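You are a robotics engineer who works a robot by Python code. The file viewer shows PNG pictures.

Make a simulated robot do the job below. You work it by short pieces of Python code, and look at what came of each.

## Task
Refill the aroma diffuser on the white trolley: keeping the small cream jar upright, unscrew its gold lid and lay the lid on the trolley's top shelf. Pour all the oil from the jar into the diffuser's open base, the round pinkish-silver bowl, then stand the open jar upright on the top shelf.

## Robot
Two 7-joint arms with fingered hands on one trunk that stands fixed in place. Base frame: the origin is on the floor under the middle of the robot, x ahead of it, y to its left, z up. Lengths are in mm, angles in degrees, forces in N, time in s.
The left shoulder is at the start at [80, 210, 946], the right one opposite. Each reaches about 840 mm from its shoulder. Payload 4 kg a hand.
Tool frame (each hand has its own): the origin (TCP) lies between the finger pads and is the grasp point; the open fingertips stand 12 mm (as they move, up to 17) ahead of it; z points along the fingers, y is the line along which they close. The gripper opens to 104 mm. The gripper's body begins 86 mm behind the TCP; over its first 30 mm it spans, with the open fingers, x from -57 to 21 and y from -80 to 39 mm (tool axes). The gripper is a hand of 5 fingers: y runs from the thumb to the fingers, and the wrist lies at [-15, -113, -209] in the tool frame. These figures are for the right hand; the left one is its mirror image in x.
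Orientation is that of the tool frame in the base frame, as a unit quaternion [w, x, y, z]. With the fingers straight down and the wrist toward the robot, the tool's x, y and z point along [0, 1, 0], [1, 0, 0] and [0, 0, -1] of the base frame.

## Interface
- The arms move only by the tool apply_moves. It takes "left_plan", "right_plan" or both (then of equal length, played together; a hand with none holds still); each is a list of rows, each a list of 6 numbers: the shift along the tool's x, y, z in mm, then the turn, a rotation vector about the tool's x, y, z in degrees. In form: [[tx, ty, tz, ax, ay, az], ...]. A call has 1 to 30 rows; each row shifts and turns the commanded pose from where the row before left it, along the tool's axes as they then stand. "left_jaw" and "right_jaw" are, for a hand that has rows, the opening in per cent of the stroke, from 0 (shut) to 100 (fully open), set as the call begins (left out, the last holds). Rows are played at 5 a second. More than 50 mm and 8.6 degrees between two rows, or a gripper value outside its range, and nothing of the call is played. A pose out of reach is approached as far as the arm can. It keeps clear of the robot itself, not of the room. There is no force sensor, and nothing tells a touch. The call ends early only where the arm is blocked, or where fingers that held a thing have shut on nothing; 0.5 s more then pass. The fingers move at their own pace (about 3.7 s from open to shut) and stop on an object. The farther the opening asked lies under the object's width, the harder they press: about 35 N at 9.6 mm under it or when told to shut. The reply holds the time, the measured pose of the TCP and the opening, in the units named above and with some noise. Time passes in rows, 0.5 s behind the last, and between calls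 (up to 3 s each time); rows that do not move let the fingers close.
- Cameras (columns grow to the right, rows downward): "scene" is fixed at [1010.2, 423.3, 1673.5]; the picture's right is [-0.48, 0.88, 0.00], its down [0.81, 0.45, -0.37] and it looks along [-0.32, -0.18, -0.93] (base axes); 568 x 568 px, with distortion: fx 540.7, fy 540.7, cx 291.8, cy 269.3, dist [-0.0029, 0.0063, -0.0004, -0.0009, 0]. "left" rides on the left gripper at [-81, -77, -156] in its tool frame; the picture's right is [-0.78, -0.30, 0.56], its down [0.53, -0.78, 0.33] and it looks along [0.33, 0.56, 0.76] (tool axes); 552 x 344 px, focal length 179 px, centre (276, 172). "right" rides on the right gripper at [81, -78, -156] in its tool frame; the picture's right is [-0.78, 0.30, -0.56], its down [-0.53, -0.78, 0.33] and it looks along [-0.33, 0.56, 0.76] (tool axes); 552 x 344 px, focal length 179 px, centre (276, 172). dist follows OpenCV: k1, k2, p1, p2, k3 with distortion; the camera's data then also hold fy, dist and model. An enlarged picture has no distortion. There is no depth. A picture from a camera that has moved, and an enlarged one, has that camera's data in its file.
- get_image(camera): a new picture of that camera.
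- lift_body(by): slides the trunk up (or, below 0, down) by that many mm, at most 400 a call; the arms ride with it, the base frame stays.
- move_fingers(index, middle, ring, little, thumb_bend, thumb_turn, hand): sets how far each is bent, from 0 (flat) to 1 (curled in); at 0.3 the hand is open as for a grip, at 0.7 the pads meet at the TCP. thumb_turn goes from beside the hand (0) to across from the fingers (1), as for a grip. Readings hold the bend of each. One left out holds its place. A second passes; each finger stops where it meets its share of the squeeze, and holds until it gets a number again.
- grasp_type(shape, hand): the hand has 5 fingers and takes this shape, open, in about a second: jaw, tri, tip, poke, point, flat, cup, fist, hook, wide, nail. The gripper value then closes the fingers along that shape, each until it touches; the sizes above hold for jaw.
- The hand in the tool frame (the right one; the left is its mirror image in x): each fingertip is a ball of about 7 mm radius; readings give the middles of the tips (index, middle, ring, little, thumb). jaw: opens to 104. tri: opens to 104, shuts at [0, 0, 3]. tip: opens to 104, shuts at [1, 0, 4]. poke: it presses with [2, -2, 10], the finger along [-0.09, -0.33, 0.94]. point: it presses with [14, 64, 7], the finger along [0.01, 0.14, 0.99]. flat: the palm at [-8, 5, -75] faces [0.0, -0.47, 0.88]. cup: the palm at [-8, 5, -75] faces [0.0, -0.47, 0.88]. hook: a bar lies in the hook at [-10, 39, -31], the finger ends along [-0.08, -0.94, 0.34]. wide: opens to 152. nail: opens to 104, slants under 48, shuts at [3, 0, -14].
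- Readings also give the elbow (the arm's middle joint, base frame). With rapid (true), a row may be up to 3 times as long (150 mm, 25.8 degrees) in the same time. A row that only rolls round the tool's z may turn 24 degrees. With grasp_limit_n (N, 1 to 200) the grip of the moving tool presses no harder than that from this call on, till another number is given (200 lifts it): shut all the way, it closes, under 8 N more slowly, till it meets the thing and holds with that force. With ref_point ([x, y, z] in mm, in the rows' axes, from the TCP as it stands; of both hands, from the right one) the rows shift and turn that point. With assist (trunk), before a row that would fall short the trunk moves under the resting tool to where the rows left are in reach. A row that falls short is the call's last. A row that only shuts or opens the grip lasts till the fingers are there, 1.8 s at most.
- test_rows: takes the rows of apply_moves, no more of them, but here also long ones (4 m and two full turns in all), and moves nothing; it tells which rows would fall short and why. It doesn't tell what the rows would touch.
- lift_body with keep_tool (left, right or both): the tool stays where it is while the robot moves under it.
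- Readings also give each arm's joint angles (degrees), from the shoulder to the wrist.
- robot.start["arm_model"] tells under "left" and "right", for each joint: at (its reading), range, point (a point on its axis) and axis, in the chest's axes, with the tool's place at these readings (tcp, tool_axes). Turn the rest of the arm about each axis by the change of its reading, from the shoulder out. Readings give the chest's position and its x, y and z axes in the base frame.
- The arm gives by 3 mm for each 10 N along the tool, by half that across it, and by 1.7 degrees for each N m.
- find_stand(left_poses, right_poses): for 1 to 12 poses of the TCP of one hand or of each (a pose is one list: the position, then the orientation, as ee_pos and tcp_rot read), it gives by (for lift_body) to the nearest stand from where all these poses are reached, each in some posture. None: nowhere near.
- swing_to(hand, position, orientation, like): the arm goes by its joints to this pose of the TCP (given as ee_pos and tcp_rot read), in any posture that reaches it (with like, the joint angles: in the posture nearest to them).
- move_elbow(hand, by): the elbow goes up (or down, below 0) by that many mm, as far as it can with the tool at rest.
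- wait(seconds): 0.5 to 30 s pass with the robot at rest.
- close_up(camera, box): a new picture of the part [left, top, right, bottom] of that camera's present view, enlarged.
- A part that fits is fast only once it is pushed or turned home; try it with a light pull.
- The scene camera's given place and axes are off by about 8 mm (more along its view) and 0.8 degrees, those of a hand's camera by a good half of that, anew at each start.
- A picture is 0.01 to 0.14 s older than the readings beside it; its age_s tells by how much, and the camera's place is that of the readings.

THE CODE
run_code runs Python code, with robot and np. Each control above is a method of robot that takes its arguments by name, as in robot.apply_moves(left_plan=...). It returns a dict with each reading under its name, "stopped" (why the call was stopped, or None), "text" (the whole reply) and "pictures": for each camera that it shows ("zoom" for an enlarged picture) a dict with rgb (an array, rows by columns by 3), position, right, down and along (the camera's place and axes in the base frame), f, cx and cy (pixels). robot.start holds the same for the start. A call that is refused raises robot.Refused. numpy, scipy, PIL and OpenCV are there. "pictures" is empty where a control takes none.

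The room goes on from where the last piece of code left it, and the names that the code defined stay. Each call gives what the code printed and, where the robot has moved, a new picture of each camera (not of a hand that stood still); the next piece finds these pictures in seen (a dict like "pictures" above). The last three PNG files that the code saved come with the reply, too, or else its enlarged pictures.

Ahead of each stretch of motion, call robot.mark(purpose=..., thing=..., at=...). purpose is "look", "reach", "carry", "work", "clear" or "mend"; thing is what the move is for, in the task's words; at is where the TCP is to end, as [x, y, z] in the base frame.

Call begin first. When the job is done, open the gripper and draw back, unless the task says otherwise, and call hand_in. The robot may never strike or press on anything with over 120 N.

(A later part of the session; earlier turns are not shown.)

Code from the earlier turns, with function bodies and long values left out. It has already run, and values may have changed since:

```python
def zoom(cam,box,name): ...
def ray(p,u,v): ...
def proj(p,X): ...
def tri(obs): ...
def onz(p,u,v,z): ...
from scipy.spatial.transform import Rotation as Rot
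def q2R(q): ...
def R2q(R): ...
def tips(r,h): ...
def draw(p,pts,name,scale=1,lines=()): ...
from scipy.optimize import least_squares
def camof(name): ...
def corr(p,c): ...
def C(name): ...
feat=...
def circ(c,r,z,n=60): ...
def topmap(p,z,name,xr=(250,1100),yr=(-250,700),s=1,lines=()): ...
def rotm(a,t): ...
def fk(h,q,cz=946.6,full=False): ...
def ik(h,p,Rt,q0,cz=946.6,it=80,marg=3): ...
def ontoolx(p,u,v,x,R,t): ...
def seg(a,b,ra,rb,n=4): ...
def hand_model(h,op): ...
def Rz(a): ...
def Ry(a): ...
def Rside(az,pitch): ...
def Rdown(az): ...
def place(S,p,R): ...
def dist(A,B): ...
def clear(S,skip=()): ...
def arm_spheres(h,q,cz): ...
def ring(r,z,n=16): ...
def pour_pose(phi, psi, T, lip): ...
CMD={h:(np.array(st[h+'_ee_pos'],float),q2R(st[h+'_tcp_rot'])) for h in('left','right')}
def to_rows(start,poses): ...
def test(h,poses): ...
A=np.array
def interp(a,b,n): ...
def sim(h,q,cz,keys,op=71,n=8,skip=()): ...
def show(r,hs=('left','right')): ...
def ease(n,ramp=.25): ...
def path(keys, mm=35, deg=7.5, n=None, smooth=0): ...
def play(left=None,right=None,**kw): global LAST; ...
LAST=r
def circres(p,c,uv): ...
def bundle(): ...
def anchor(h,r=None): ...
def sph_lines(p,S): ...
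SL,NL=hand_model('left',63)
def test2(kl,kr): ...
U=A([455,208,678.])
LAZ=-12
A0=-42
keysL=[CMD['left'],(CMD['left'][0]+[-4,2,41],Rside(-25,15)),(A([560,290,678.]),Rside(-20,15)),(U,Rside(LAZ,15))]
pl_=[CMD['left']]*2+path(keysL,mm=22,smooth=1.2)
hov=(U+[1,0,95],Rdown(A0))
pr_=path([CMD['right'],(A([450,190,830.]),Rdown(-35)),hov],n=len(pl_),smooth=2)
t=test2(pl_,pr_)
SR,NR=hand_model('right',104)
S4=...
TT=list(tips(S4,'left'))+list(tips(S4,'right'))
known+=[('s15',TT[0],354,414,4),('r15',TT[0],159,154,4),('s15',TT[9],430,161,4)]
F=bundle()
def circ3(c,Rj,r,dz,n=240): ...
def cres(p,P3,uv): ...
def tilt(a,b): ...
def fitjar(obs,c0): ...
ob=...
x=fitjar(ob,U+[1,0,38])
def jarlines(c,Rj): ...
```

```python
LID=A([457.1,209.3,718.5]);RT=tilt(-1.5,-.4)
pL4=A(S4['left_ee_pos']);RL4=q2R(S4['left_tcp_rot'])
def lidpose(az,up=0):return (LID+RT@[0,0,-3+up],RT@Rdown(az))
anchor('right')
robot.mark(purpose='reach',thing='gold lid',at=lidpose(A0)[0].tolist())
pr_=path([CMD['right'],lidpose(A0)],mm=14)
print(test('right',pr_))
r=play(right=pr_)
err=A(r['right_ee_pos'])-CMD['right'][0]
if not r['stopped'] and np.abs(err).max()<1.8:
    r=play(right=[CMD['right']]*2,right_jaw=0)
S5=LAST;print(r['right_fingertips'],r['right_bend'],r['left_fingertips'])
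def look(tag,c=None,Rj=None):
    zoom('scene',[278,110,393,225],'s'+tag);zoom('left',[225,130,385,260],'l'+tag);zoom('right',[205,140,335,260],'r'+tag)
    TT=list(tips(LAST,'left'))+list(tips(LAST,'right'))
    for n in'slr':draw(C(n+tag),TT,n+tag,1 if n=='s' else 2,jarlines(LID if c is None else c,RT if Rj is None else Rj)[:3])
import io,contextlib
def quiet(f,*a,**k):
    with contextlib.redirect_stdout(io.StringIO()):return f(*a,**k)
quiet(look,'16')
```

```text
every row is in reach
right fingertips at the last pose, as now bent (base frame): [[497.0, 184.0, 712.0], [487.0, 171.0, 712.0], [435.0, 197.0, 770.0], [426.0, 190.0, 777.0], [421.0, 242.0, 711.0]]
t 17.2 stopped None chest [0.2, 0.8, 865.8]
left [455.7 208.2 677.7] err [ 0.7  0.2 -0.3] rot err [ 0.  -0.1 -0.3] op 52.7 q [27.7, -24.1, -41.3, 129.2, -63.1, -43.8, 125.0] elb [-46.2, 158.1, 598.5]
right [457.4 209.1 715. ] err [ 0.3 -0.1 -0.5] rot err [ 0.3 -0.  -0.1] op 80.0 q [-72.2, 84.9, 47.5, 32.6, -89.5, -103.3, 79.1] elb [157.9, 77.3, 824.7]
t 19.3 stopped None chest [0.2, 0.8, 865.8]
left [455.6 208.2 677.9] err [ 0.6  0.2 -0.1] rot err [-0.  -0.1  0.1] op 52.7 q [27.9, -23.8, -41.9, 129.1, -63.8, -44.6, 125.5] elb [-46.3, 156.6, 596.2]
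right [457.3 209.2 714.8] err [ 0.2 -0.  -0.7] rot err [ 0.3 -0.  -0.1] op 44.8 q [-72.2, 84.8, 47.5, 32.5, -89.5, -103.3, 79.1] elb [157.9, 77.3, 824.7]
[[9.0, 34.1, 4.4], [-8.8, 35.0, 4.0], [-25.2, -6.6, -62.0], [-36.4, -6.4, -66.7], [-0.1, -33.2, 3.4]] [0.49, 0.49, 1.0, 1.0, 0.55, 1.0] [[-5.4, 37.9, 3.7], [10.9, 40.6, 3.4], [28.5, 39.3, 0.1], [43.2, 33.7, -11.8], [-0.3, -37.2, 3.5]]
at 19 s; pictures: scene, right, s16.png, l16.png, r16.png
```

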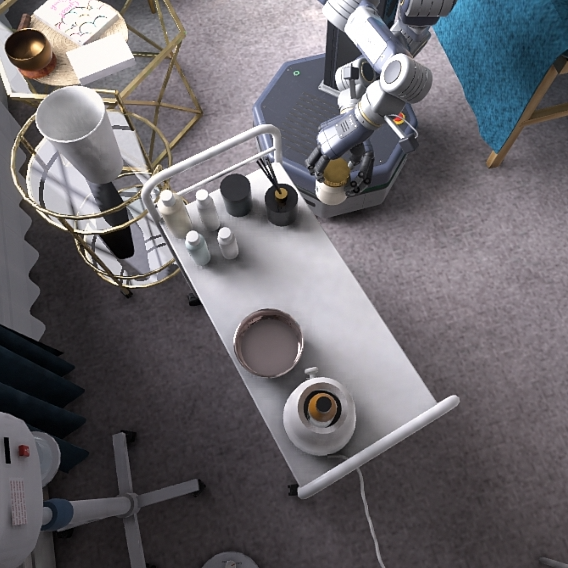

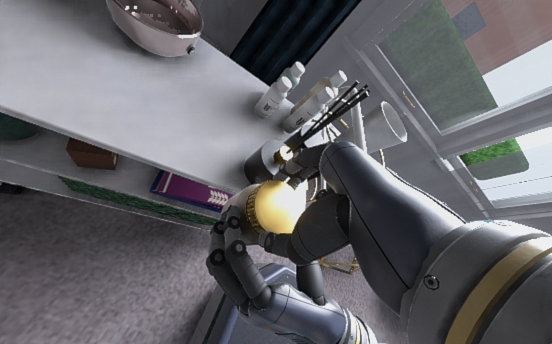

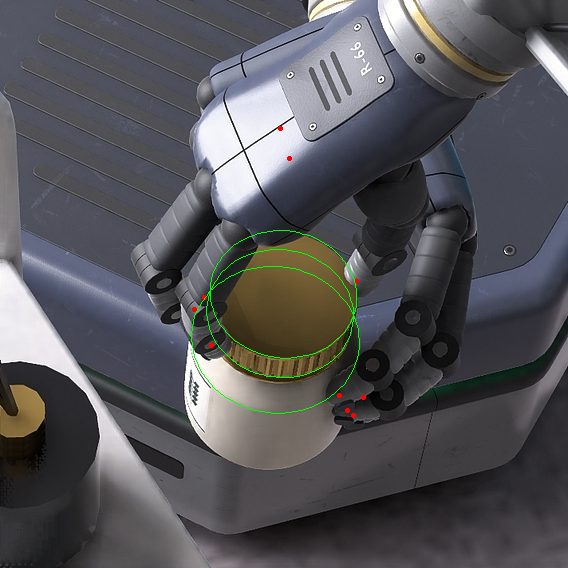

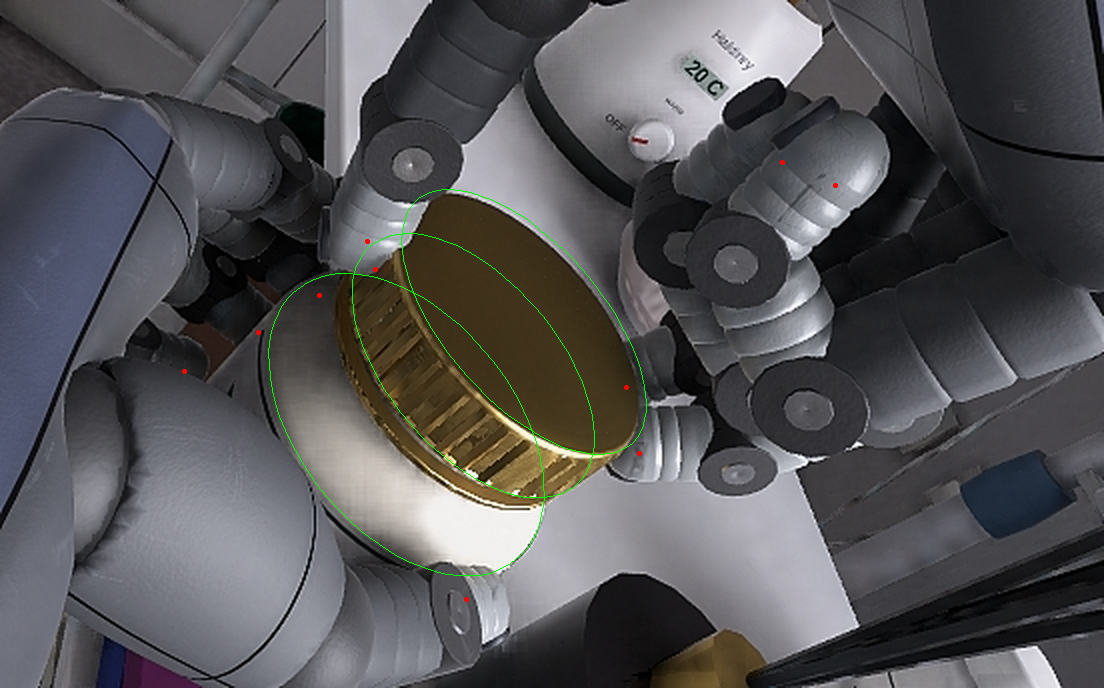

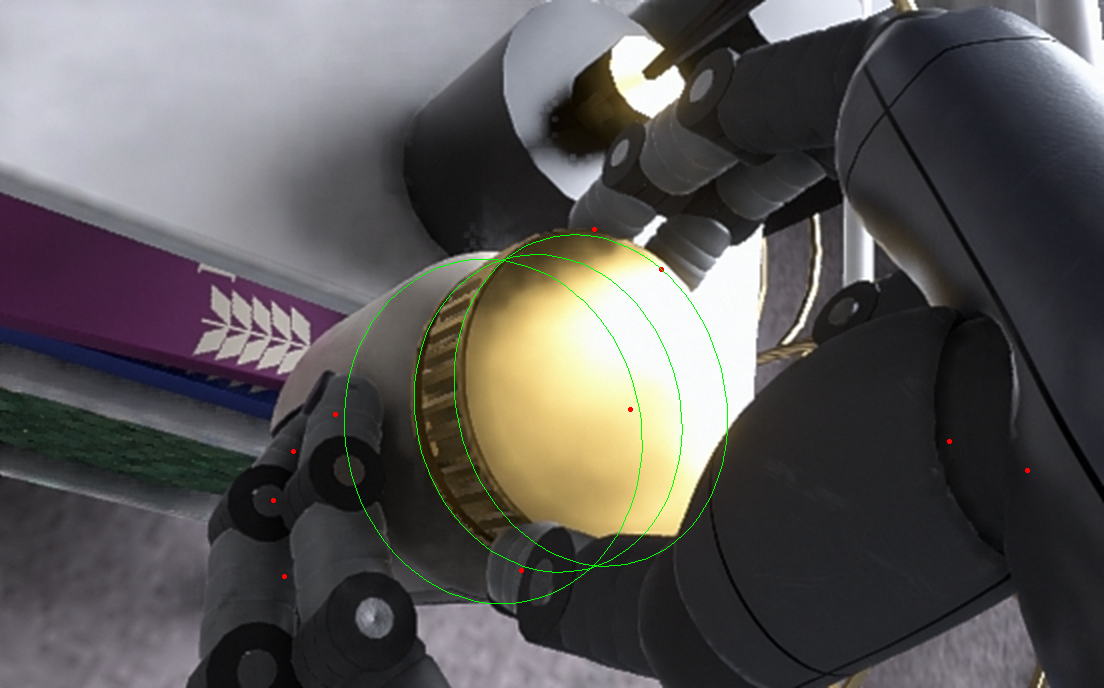

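```python
SR,NR=hand_model('right',62);k_=~np.isin(NR,['ring','little']);SR=SR[k_];NR=NR[k_]
for az in range(A0,A0+166,15):
    Sx=place(SR,*lidpose(az));d,i,j=dist(place(SL,pL4,RL4),Sx);m=np.isin(NR,['cam','wrist','palm']);d2=dist(place(SL,pL4,RL4),Sx[m])[0];print(az,round(d),NL[i],NR[j],round(d2),clear(Sx)[:2])
def turn(a0,a1,u0,u1,deg=7.5):
    n=int(np.ceil(abs(a1-a0)/deg*1.22));return [lidpose(a0+(a1-a0)*s,u0+(u1-u0)*s) for s in ease(n)]
print(test('right',turn(A0,A0+155,0,1)))
robot.mark(purpose='work',thing='gold lid',at=lidpose(A0+150)[0].tolist())
r=play(right=turn(A0,A0+45,0,.4,6))
print(r['right_fingertips'],r['left_fingertips']);quiet(look,'17')
```

```text
-42 5 index thumb 71 (54.9, 'reedj')
-27 11 index thumb 60 (54.1, 'reedj')
-12 19 thumb thumb 50 (56.0, 'reedj')
3 11 thumb thumb 44 (60.2, 'reedj')
18 7 thumb thumb 44 (66.6, 'reedj')
33 5 thumb thumb 52 (73.6, 'reed')
48 8 thumb thumb 44 (78.3, 'reed')
63 9 index index 34 (75.4, 'reed')
78 5 index index 39 (64.0, 'reed')
93 1 index index 56 (54.6, 'reed')
108 1 index index 80 (47.1, 'reed')
123 0 index middle 83 (46.1, 'reed')
every row is in reach
right fingertips at the last pose, as now bent (base frame): [[435.0, 237.0, 710.0], [452.0, 245.0, 710.0], [482.0, 214.0, 777.0], [492.0, 219.0, 782.0], [470.0, 179.0, 713.0]]
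t 21.9 stopped None chest [0.6, 1.8, 866.9]
left [455.1 205.9 678.6] err [ 0.1 -2.1  0.6] rot err [-0.  -0.1  0.1] op 51.2 q [27.9, -23.8, -42.1, 129.1, -63.7, -44.6, 125.4] elb [-46.3, 156.6, 596.2]
right [456.7 210.9 713.5] err [-0.4  1.7 -2.4] rot err [ 0.1 -0.4  0.1] op 42.1 q [-82.3, 75.5, 51.2, 65.6, -74.7, -82.7, 23.1] elb [102.1, 74.4, 777.2]
[[12.1, 31.0, 3.2], [-5.5, 36.4, 4.0], [-25.4, -4.3, -65.7], [-37.8, -4.8, -71.3], [-11.4, -31.4, 0.7]] [[-6.1, 37.6, 4.1], [11.0, 38.7, 4.1], [28.5, 39.3, 0.1], [43.2, 33.7, -11.8], [1.7, -39.1, 3.0]]
at 22 s; pictures: scene, right, s17.png, l17.png, r17.png
```

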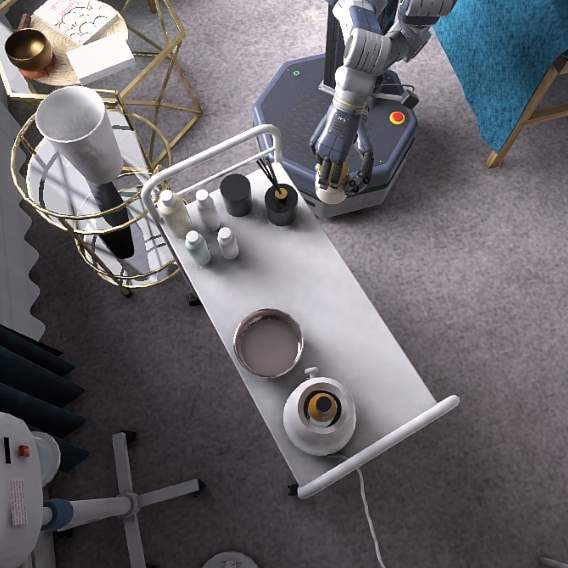

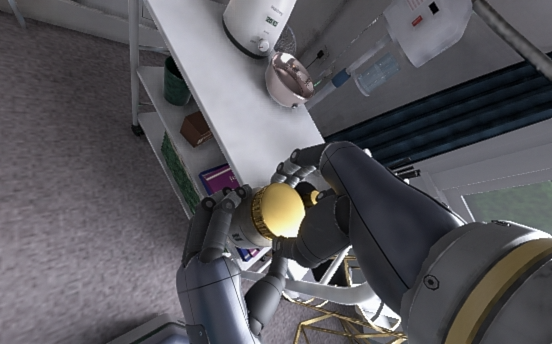

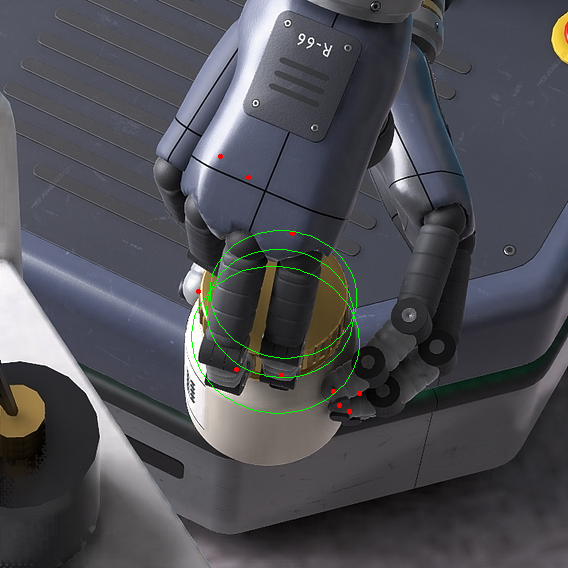

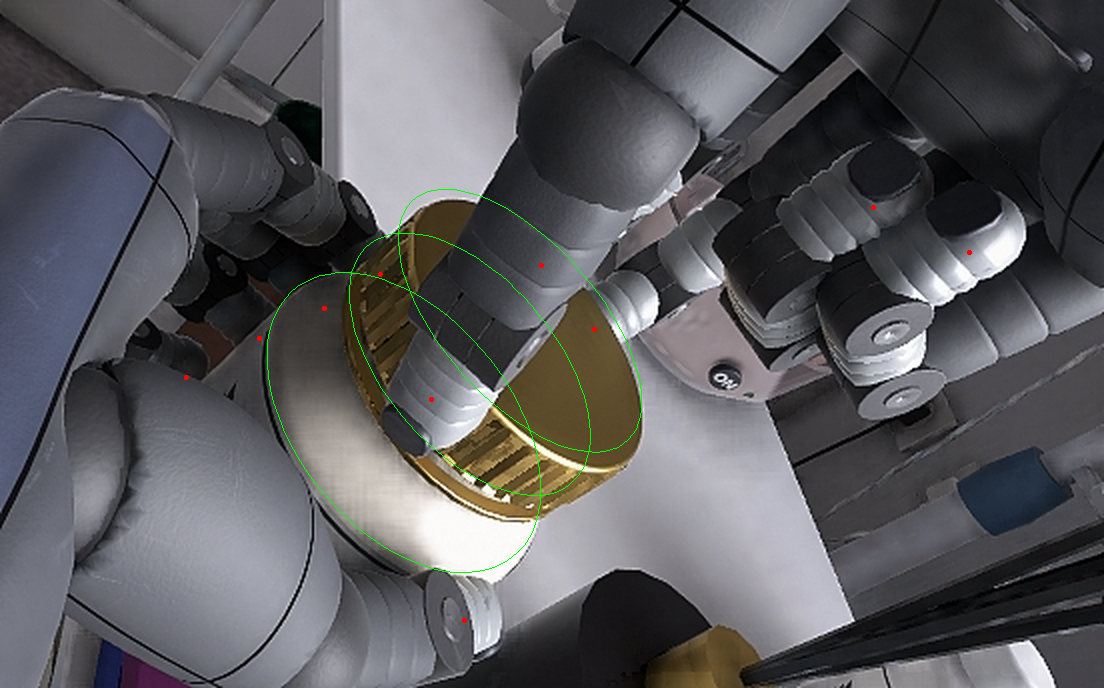

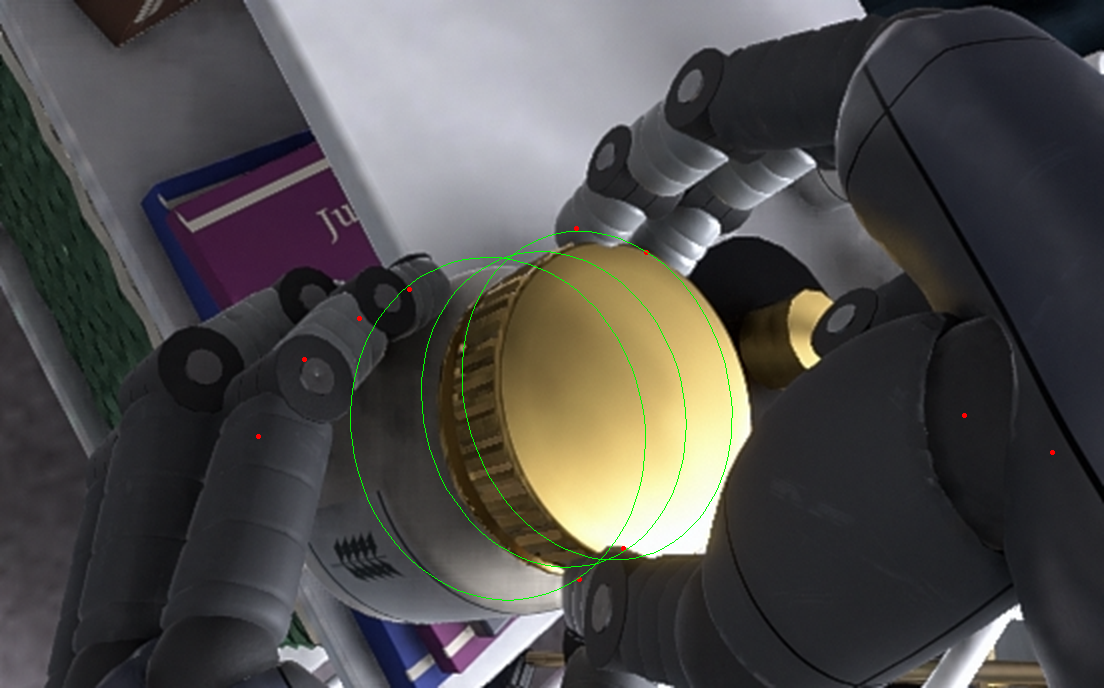

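```python
print(LAST['text'])
quiet(zoom,'left',[240,160,350,240],'l18');quiet(zoom,'right',[220,170,330,250],'r18');quiet(zoom,'scene',[288,120,383,215],'s18')
for n in('l18','r18','s18'):draw(C(n),[],n,2)
```

```text
t: 21.9
left_ee_pos: [455.1, 205.9, 678.6]
left_tcp_rot: [0.606, 0.082, 0.789, -0.063]
left_opening: 51.2
left_shape: jaw
left_bend: [0.47, 0.46, 0.46, 0.51, 0.57, 1.0]
left_fingertips: [[-6.1, 37.6, 4.1], [11.0, 38.7, 4.1], [28.5, 39.3, 0.1], [43.2, 33.7, -11.8], [1.7, -39.1, 3.0]]
left_joint angles: [27.9, -23.8, -42.1, 129.1, -63.7, -44.6, 125.4]
left_elbow: [-46.3, 156.6, 596.2]
right_ee_pos: [456.7, 210.9, 713.5]
right_tcp_rot: [0.013, 0.688, 0.726, -0.004]
right_opening: 42.1
right_shape: tri
right_bend: [0.51, 0.47, 1.0, 1.0, 0.58, 1.0]
right_fingertips: [[12.1, 31.0, 3.2], [-5.5, 36.4, 4.0], [-25.4, -4.3, -65.7], [-37.8, -4.8, -71.3], [-11.4, -31.4, 0.7]]
right_joint angles: [-82.3, 75.5, 51.2, 65.6, -74.7, -82.7, 23.1]
right_elbow: [102.1, 74.4, 777.2]
right joints allow a turn about the tool's z of: [60.0, -130.0]
trunk travel left (down, up): [-241.0, 599.0]
chest position: [0.6, 1.8, 866.9]
chest axes: [[1.0, 0.0, -0.0015], [0.0, 1.0, -0.0013], [0.0015, 0.0013, 1.0]]
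at 22 s; pictures: l18.png, r18.png, s18.png
```

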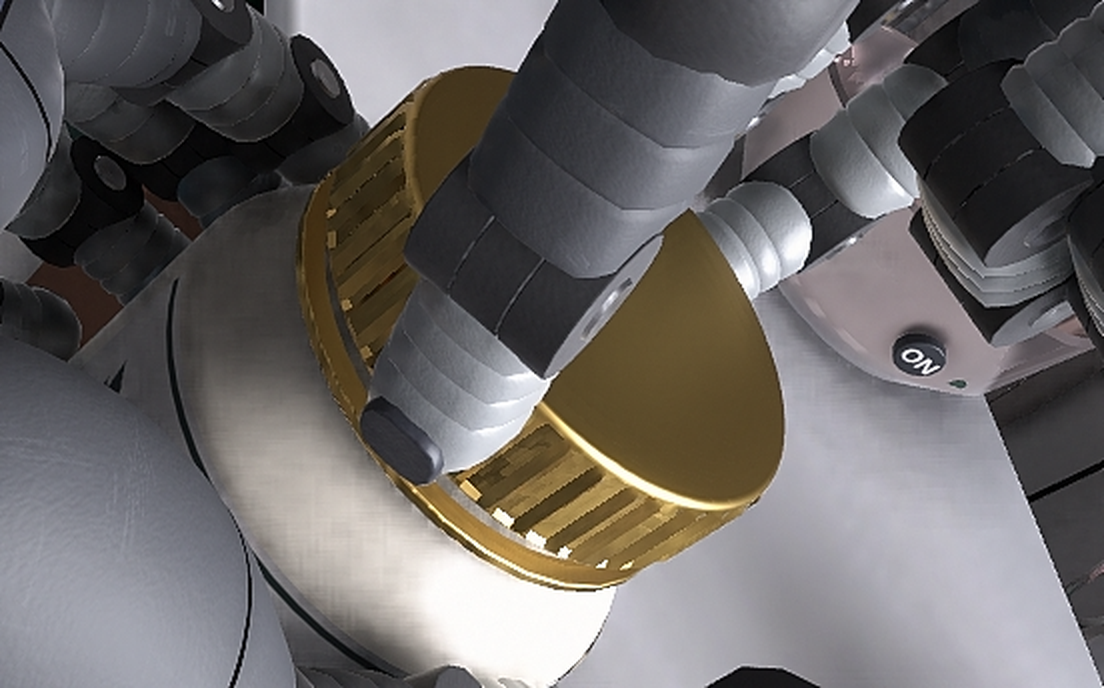

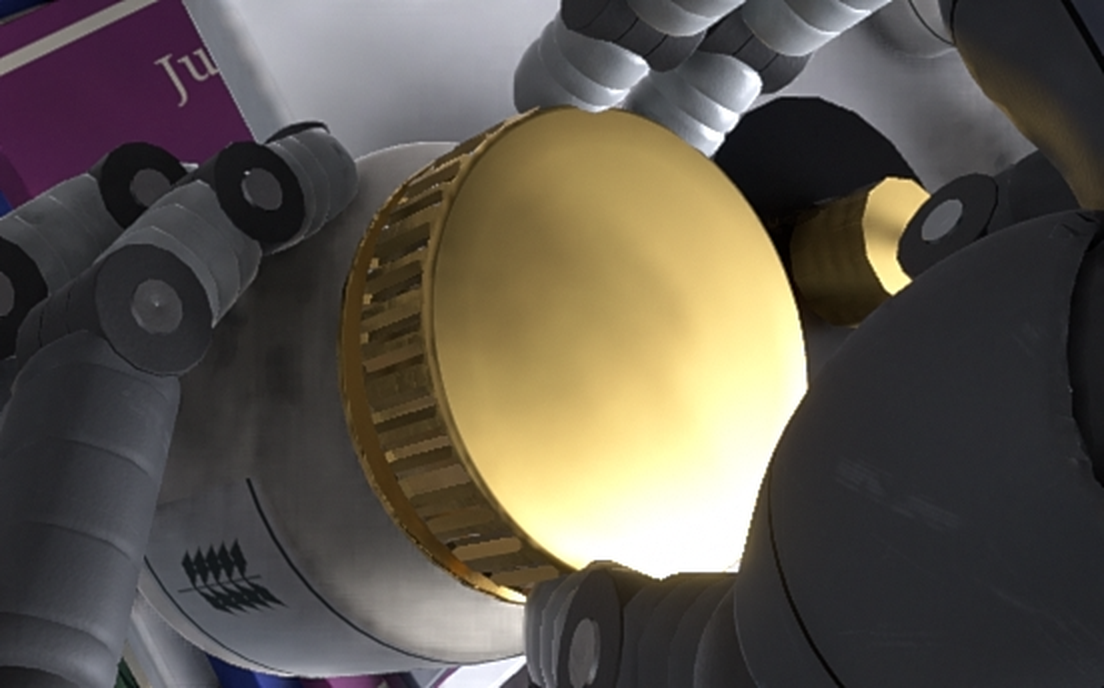

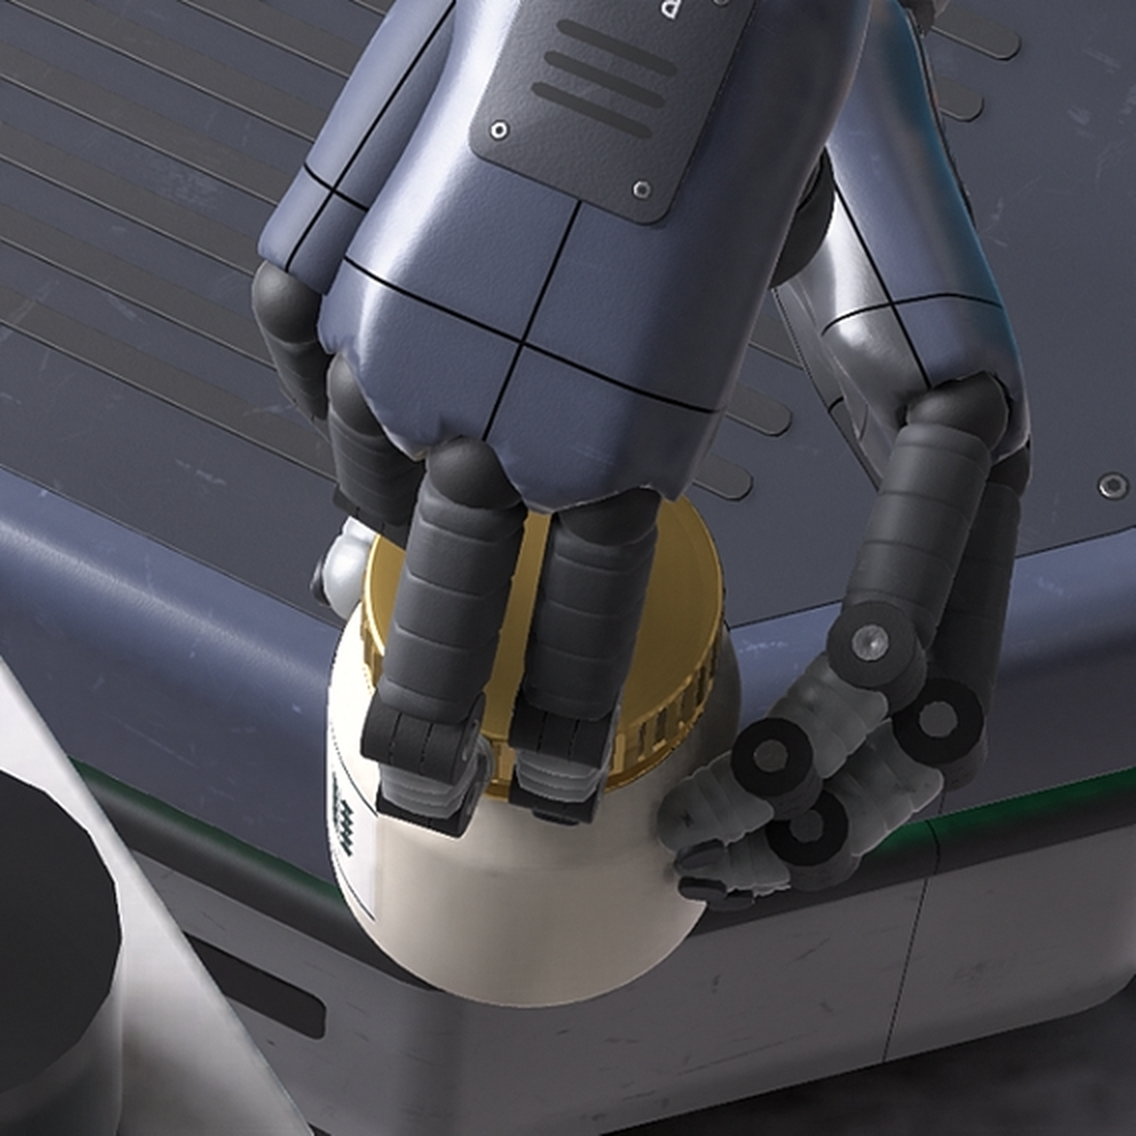

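```python
r=play(right=[CMD['right']]+turn(A0+45,A0+142,.4,2.0,7.5),grasp_limit_n=12)
print(r['right_fingertips'],r['left_fingertips'],r['right_bend']);quiet(look,'19')
```

```text
t 25.6 stopped None chest [1.0, 1.7, 867.1]
left [454.3 207.4 678.1] err [-0.7 -0.6  0.1] rot err [-0.2 -0.   0.3] op 51.4 q [28.0, -24.0, -41.8, 129.0, -64.0, -44.4, 125.8] elb [-43.8, 158.8, 599.8]
right [457.  208.8 716. ] err [-0.1 -0.5 -1.5] rot err [-0.2 -0.1 -0.1] op 51.9 q [-60.9, 84.1, 61.2, 53.2, -30.5, -103.1, -76.4] elb [208.3, 55.8, 824.0]
[[9.5, 34.0, 4.4], [-7.9, 33.6, 3.6], [-25.4, -4.3, -65.7], [-37.8, -4.8, -71.3], [0.0, -34.8, 2.6]] [[-4.6, 38.0, 4.4], [11.8, 40.0, 4.4], [26.6, 39.2, -0.2], [43.2, 33.7, -11.8], [-0.8, -38.2, 3.4]] [0.49, 0.49, 1.0, 1.0, 0.51, 1.0]
at 26 s; pictures: scene, right, s19.png, l19.png, r19.png
```

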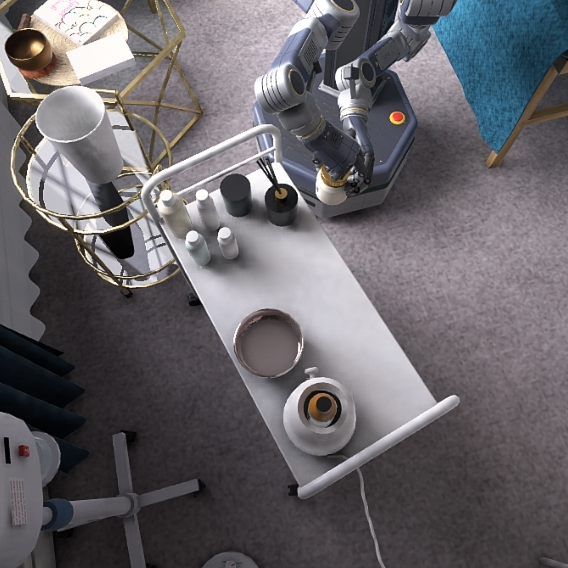

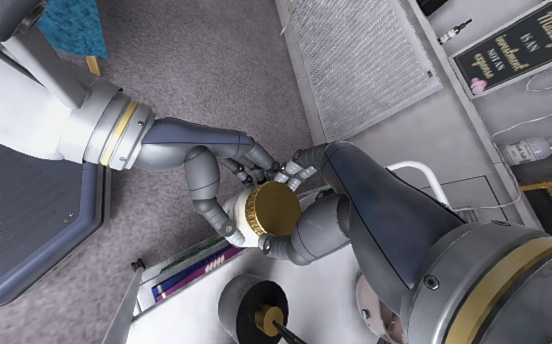

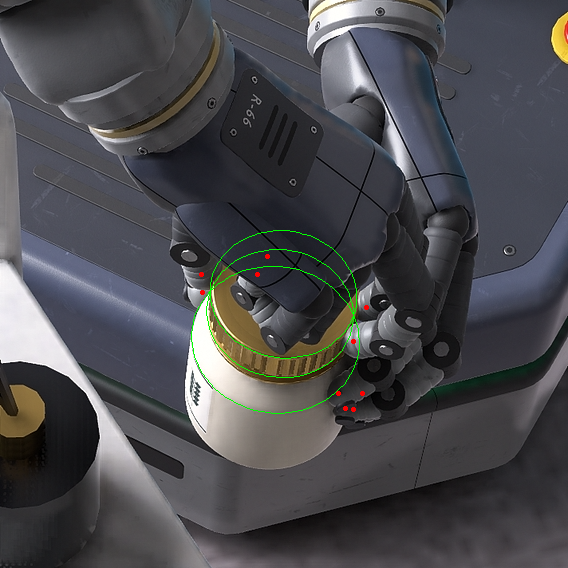

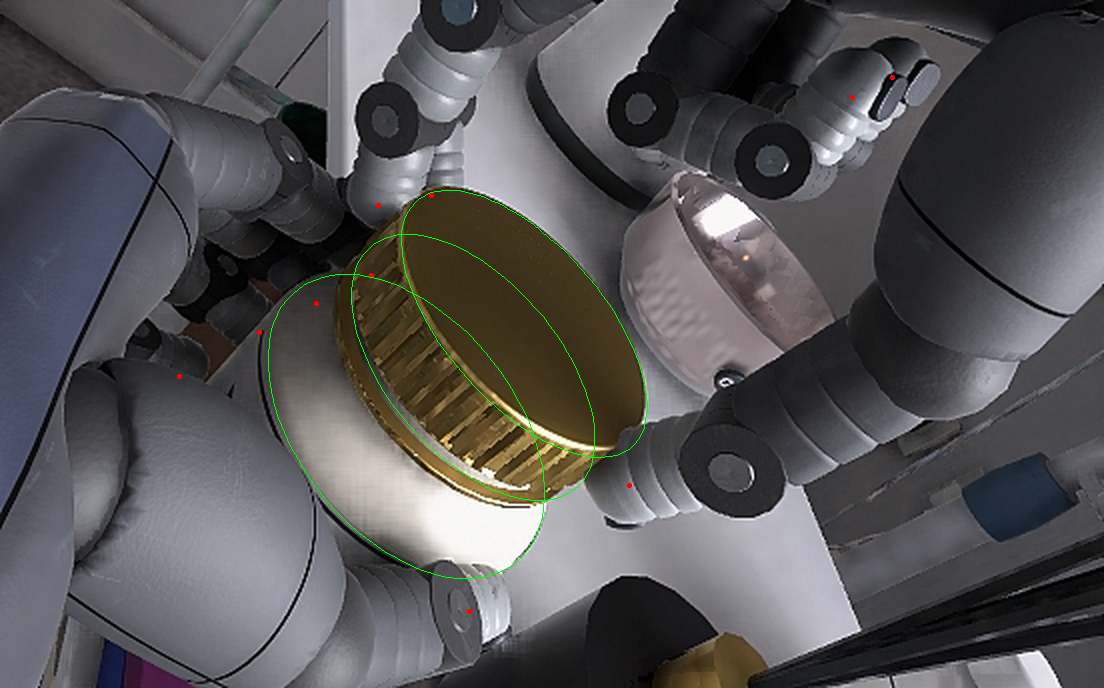

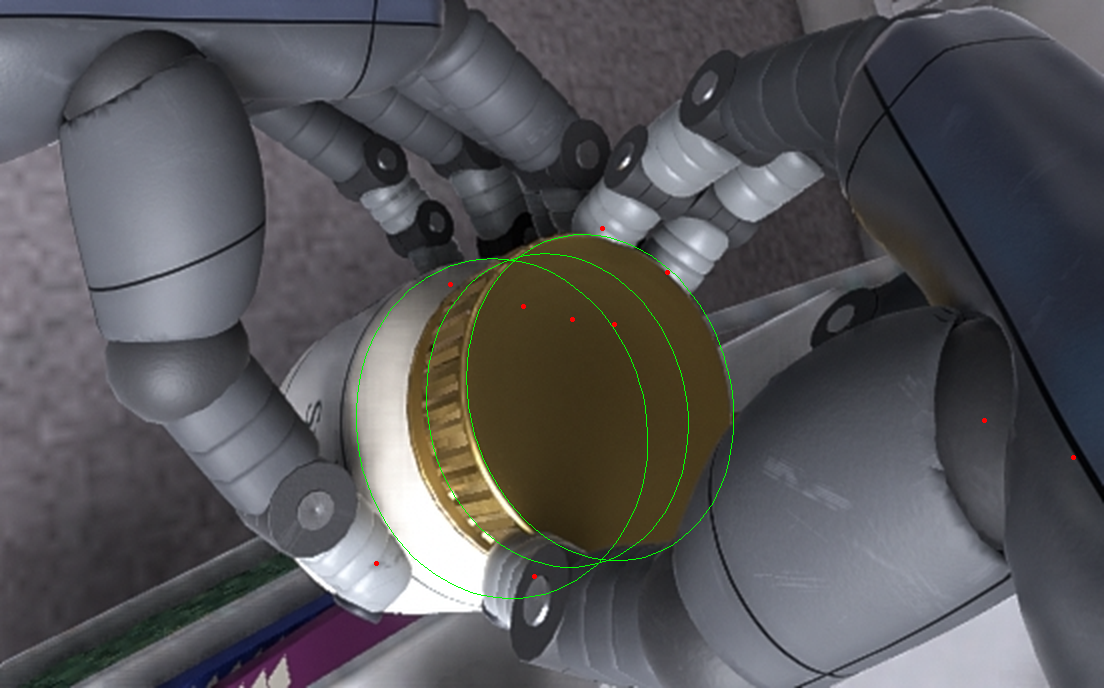

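```python
def back(a0,a1,u0,u1,lift=5):
    n=int(np.ceil(abs(a1-a0)/11*1.22));return [lidpose(a0+(a1-a0)*s,u0+(u1-u0)*s+lift*min(1,s*12,(1-s)*12)) for s in ease(n)]
def back(a0,a1,u0,u1,lift=5):
    n=int(np.ceil(abs(a1-a0)/8.1*1.22));return [lidpose(a0+(a1-a0)*s,u0+(u1-u0)*s+lift*min(1,s*12,(1-s)*12)) for s in ease(n)]
robot.mark(purpose='work',thing='gold lid',at=lidpose(A0,2)[0].tolist())
pr_=[CMD['right']]+back(A0+142,A0,2,1.6)
t=test('right',pr_);print(t.split('\n')[0])
if 'every row' in t:
    r=play(right=pr_,right_jaw=68);print(r['right_fingertips'],r['left_fingertips'])
    quiet(look,'20')
```

```text
every row is in reach
t 31.4 stopped None chest [0.9, 1.9, 867.0]
left [454.4 207.1 678. ] err [-0.6 -0.9  0. ] rot err [-0.1 -0.   0.2] op 51.7 q [27.9, -24.0, -41.8, 129.0, -64.0, -44.3, 125.8] elb [-43.8, 158.8, 599.8]
right [456.9 209.8 717. ] err [-0.2  0.5 -0.1] rot err [ 0.2 -0.2 -0.4] op 71.9 q [-71.8, 85.0, 46.7, 31.9, -88.7, -103.6, 79.6] elb [161.9, 77.4, 827.3]
[[8.6, 42.3, 4.3], [-8.6, 41.9, 3.8], [-24.7, -6.7, -56.0], [-36.6, -7.6, -62.3], [-0.2, -44.3, 2.6]] [[-6.2, 38.1, 4.5], [12.4, 39.4, 3.8], [26.6, 39.2, -0.2], [43.2, 33.7, -11.8], [-0.8, -38.2, 3.4]]
at 31 s; pictures: scene, right, s20.png, l20.png, r20.png
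```

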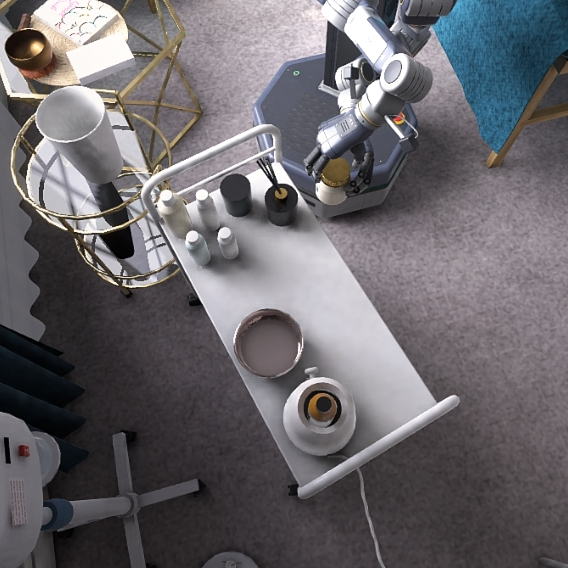

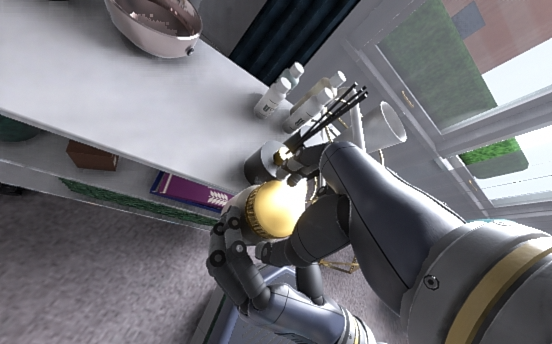

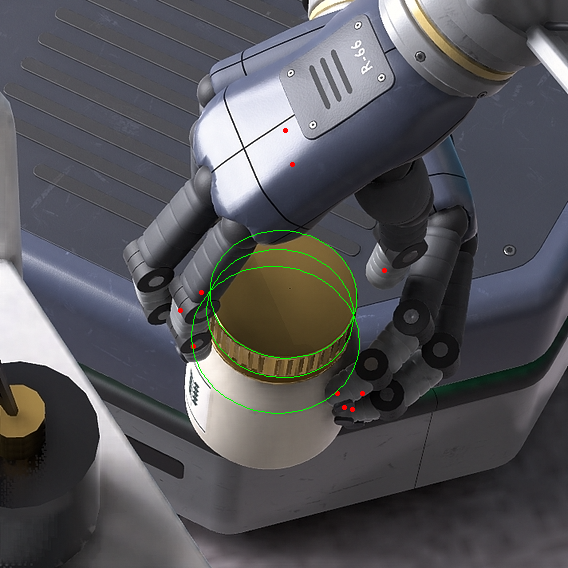

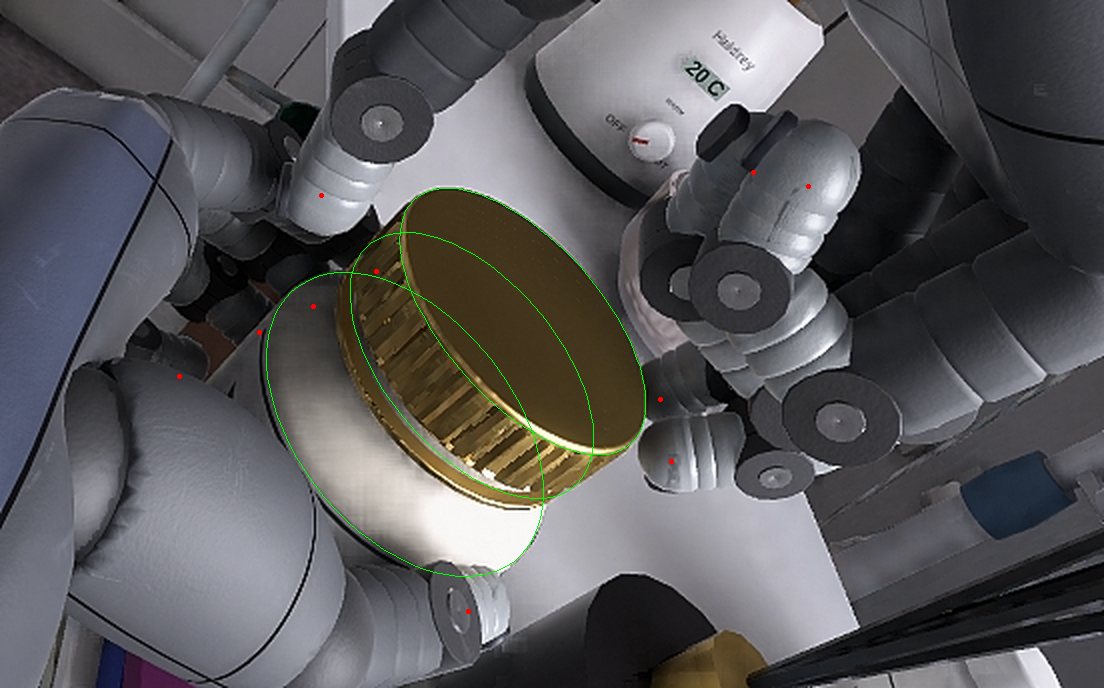

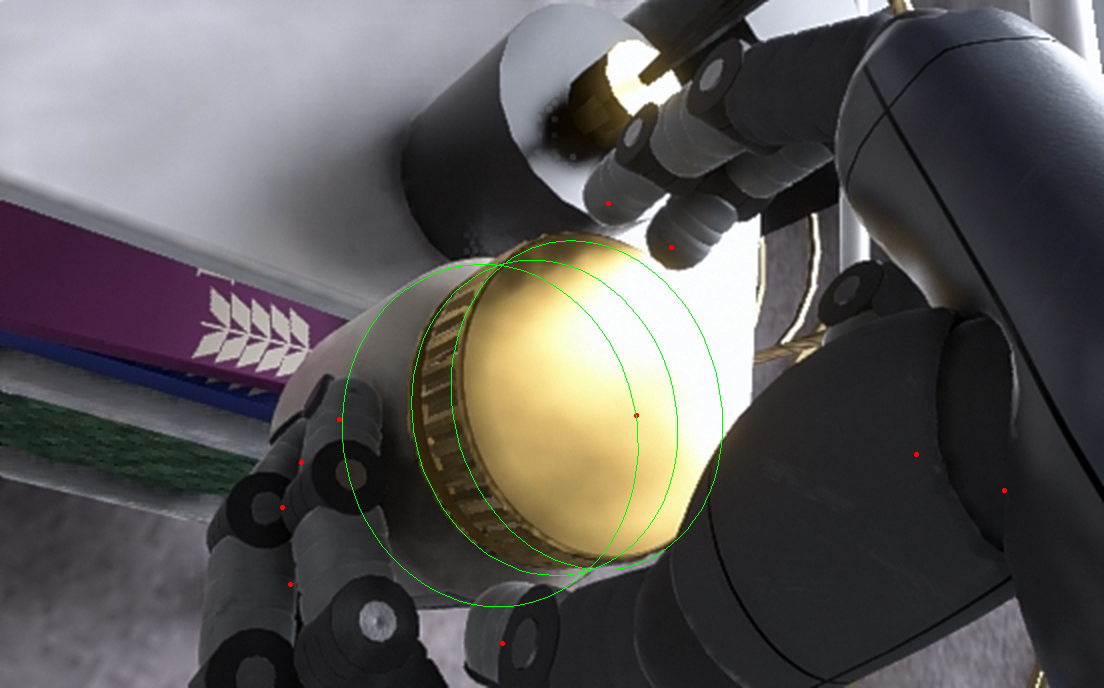

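```python
LID=A([457.0,208.3,718.3]);RT=tilt(-1,-.3)
r=play(right=[lidpose(A0,1.4)]*2,right_jaw=0,grasp_limit_n=12);print(r['right_fingertips'])
if r['right_opening']>57: r=play(right=[CMD['right']]*2)
r=play(right=turn(A0,A0+142,1.4,4.0,8.2))
print(r['right_fingertips'],r['left_fingertips'],r['right_bend']);quiet(look,'21')
```

```text
t 32.3 stopped None chest [0.8, 1.9, 867.1]
left [454.2 207.4 678.1] err [-0.8 -0.6  0.1] rot err [-0.1 -0.   0.2] op 51.9 q [27.9, -24.1, -41.7, 129.0, -64.0, -44.2, 125.8] elb [-43.8, 158.8, 599.8]
right [456.5 208.  715.6] err [-0.5 -0.3 -1.1] rot err [-0.2 -0.1 -0.3] op 57.0 q [-72.5, 85.0, 48.6, 33.0, -90.5, -103.1, 78.8] elb [155.1, 77.3, 827.9]
[[9.1, 34.7, 3.9], [-8.4, 34.2, 4.0], [-24.7, -6.7, -56.0], [-36.6, -7.6, -62.3], [-0.2, -36.2, 2.8]]
t 37.0 stopped None chest [1.1, 1.7, 866.6]
left [454.1 206.9 678.1] err [-0.9 -1.1  0.1] rot err [-0.  -0.2  0.3] op 51.6 q [27.9, -24.2, -41.7, 129.1, -64.2, -44.1, 125.8] elb [-46.2, 157.6, 598.7]
right [456.5 208.8 718.3] err [-0.5  0.5 -1. ] rot err [ 0.3 -0.1  0.1] op 52.6 q [-61.0, 84.5, 61.9, 53.7, -30.6, -103.3, -77.2] elb [208.9, 61.3, 826.8]
[[9.4, 33.1, 4.2], [-7.6, 33.1, 3.9], [-25.4, -4.0, -65.5], [-36.8, -5.9, -69.9], [-0.2, -34.7, 3.1]] [[-7.2, 38.0, 4.2], [9.7, 39.3, 4.3], [27.2, 39.1, -0.4], [43.2, 33.7, -11.8], [0.5, -38.2, 2.8]] [0.5, 0.5, 1.0, 1.0, 0.49, 1.0]
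at 37 s; pictures: scene, right, s21.png, l21.png, r21.png
```

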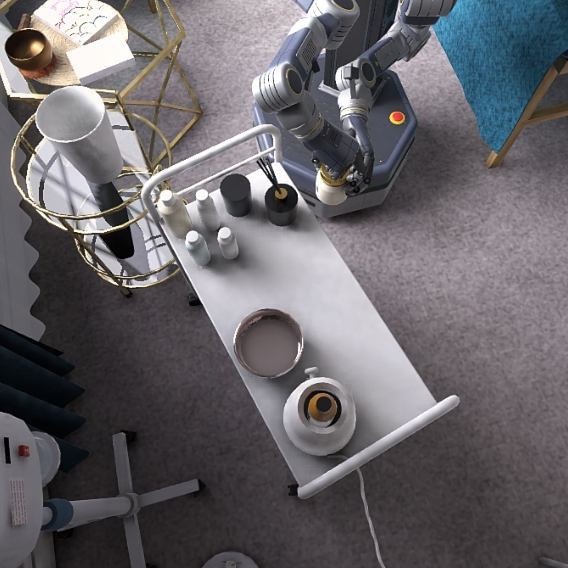

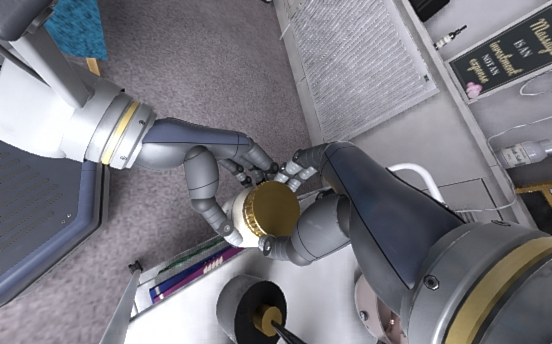

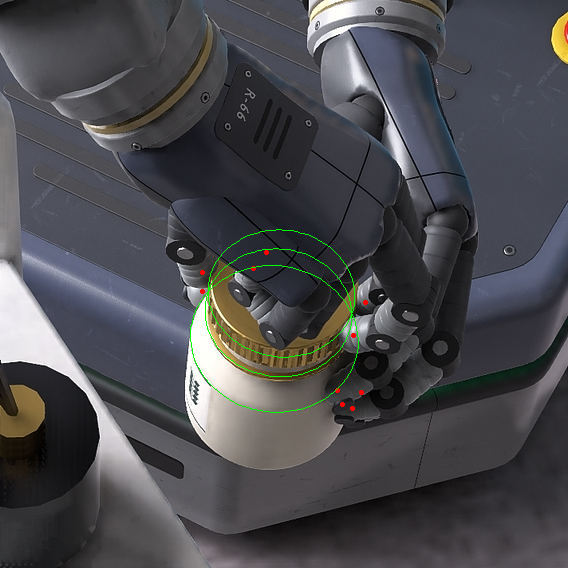

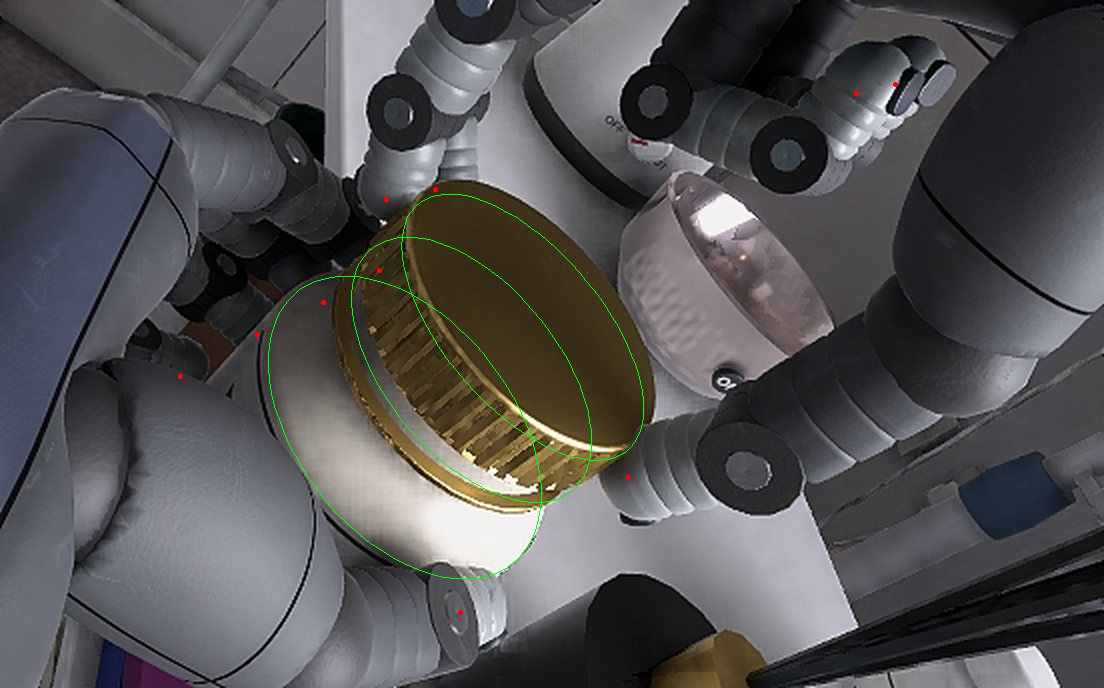

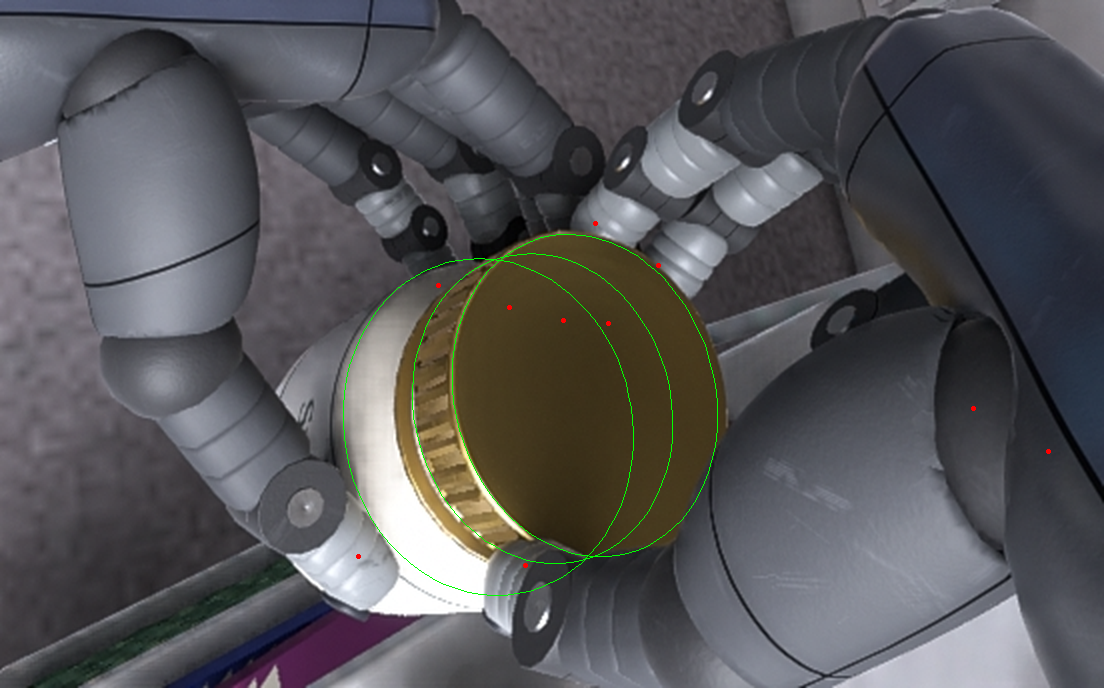

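```python
r=play(right=[lidpose(A0+142,u) for u in(5.5,7.2,9)])
print(r['right_fingertips'],r['left_fingertips'],r['right_bend']);quiet(look,'22')
```

```text
t 37.9 stopped None chest [1.0, 1.7, 866.6]
left [455.6 207.3 678.8] err [ 0.6 -0.7  0.8] rot err [ 0.1 -0.2  0.2] op 51.6 q [27.9, -24.1, -41.8, 129.1, -64.1, -44.2, 125.8] elb [-46.2, 157.6, 598.7]
right [457.8 207.6 722.5] err [ 0.8 -0.8 -1.8] rot err [ 0.2 -0.1 -0. ] op 52.6 q [-60.9, 84.8, 61.7, 53.7, -30.6, -103.6, -76.9] elb [208.0, 59.5, 831.1]
[[9.4, 33.1, 4.2], [-7.6, 33.1, 3.9], [-25.4, -4.0, -65.5], [-36.8, -5.9, -69.9], [-0.2, -34.7, 3.1]] [[-6.2, 37.8, 3.6], [9.7, 39.3, 4.3], [27.2, 39.1, -0.4], [43.2, 33.7, -11.8], [1.0, -37.8, 3.7]] [0.5, 0.5, 1.0, 1.0, 0.49, 1.0]
at 38 s; pictures: scene, right, s22.png, l22.png, r22.png
```

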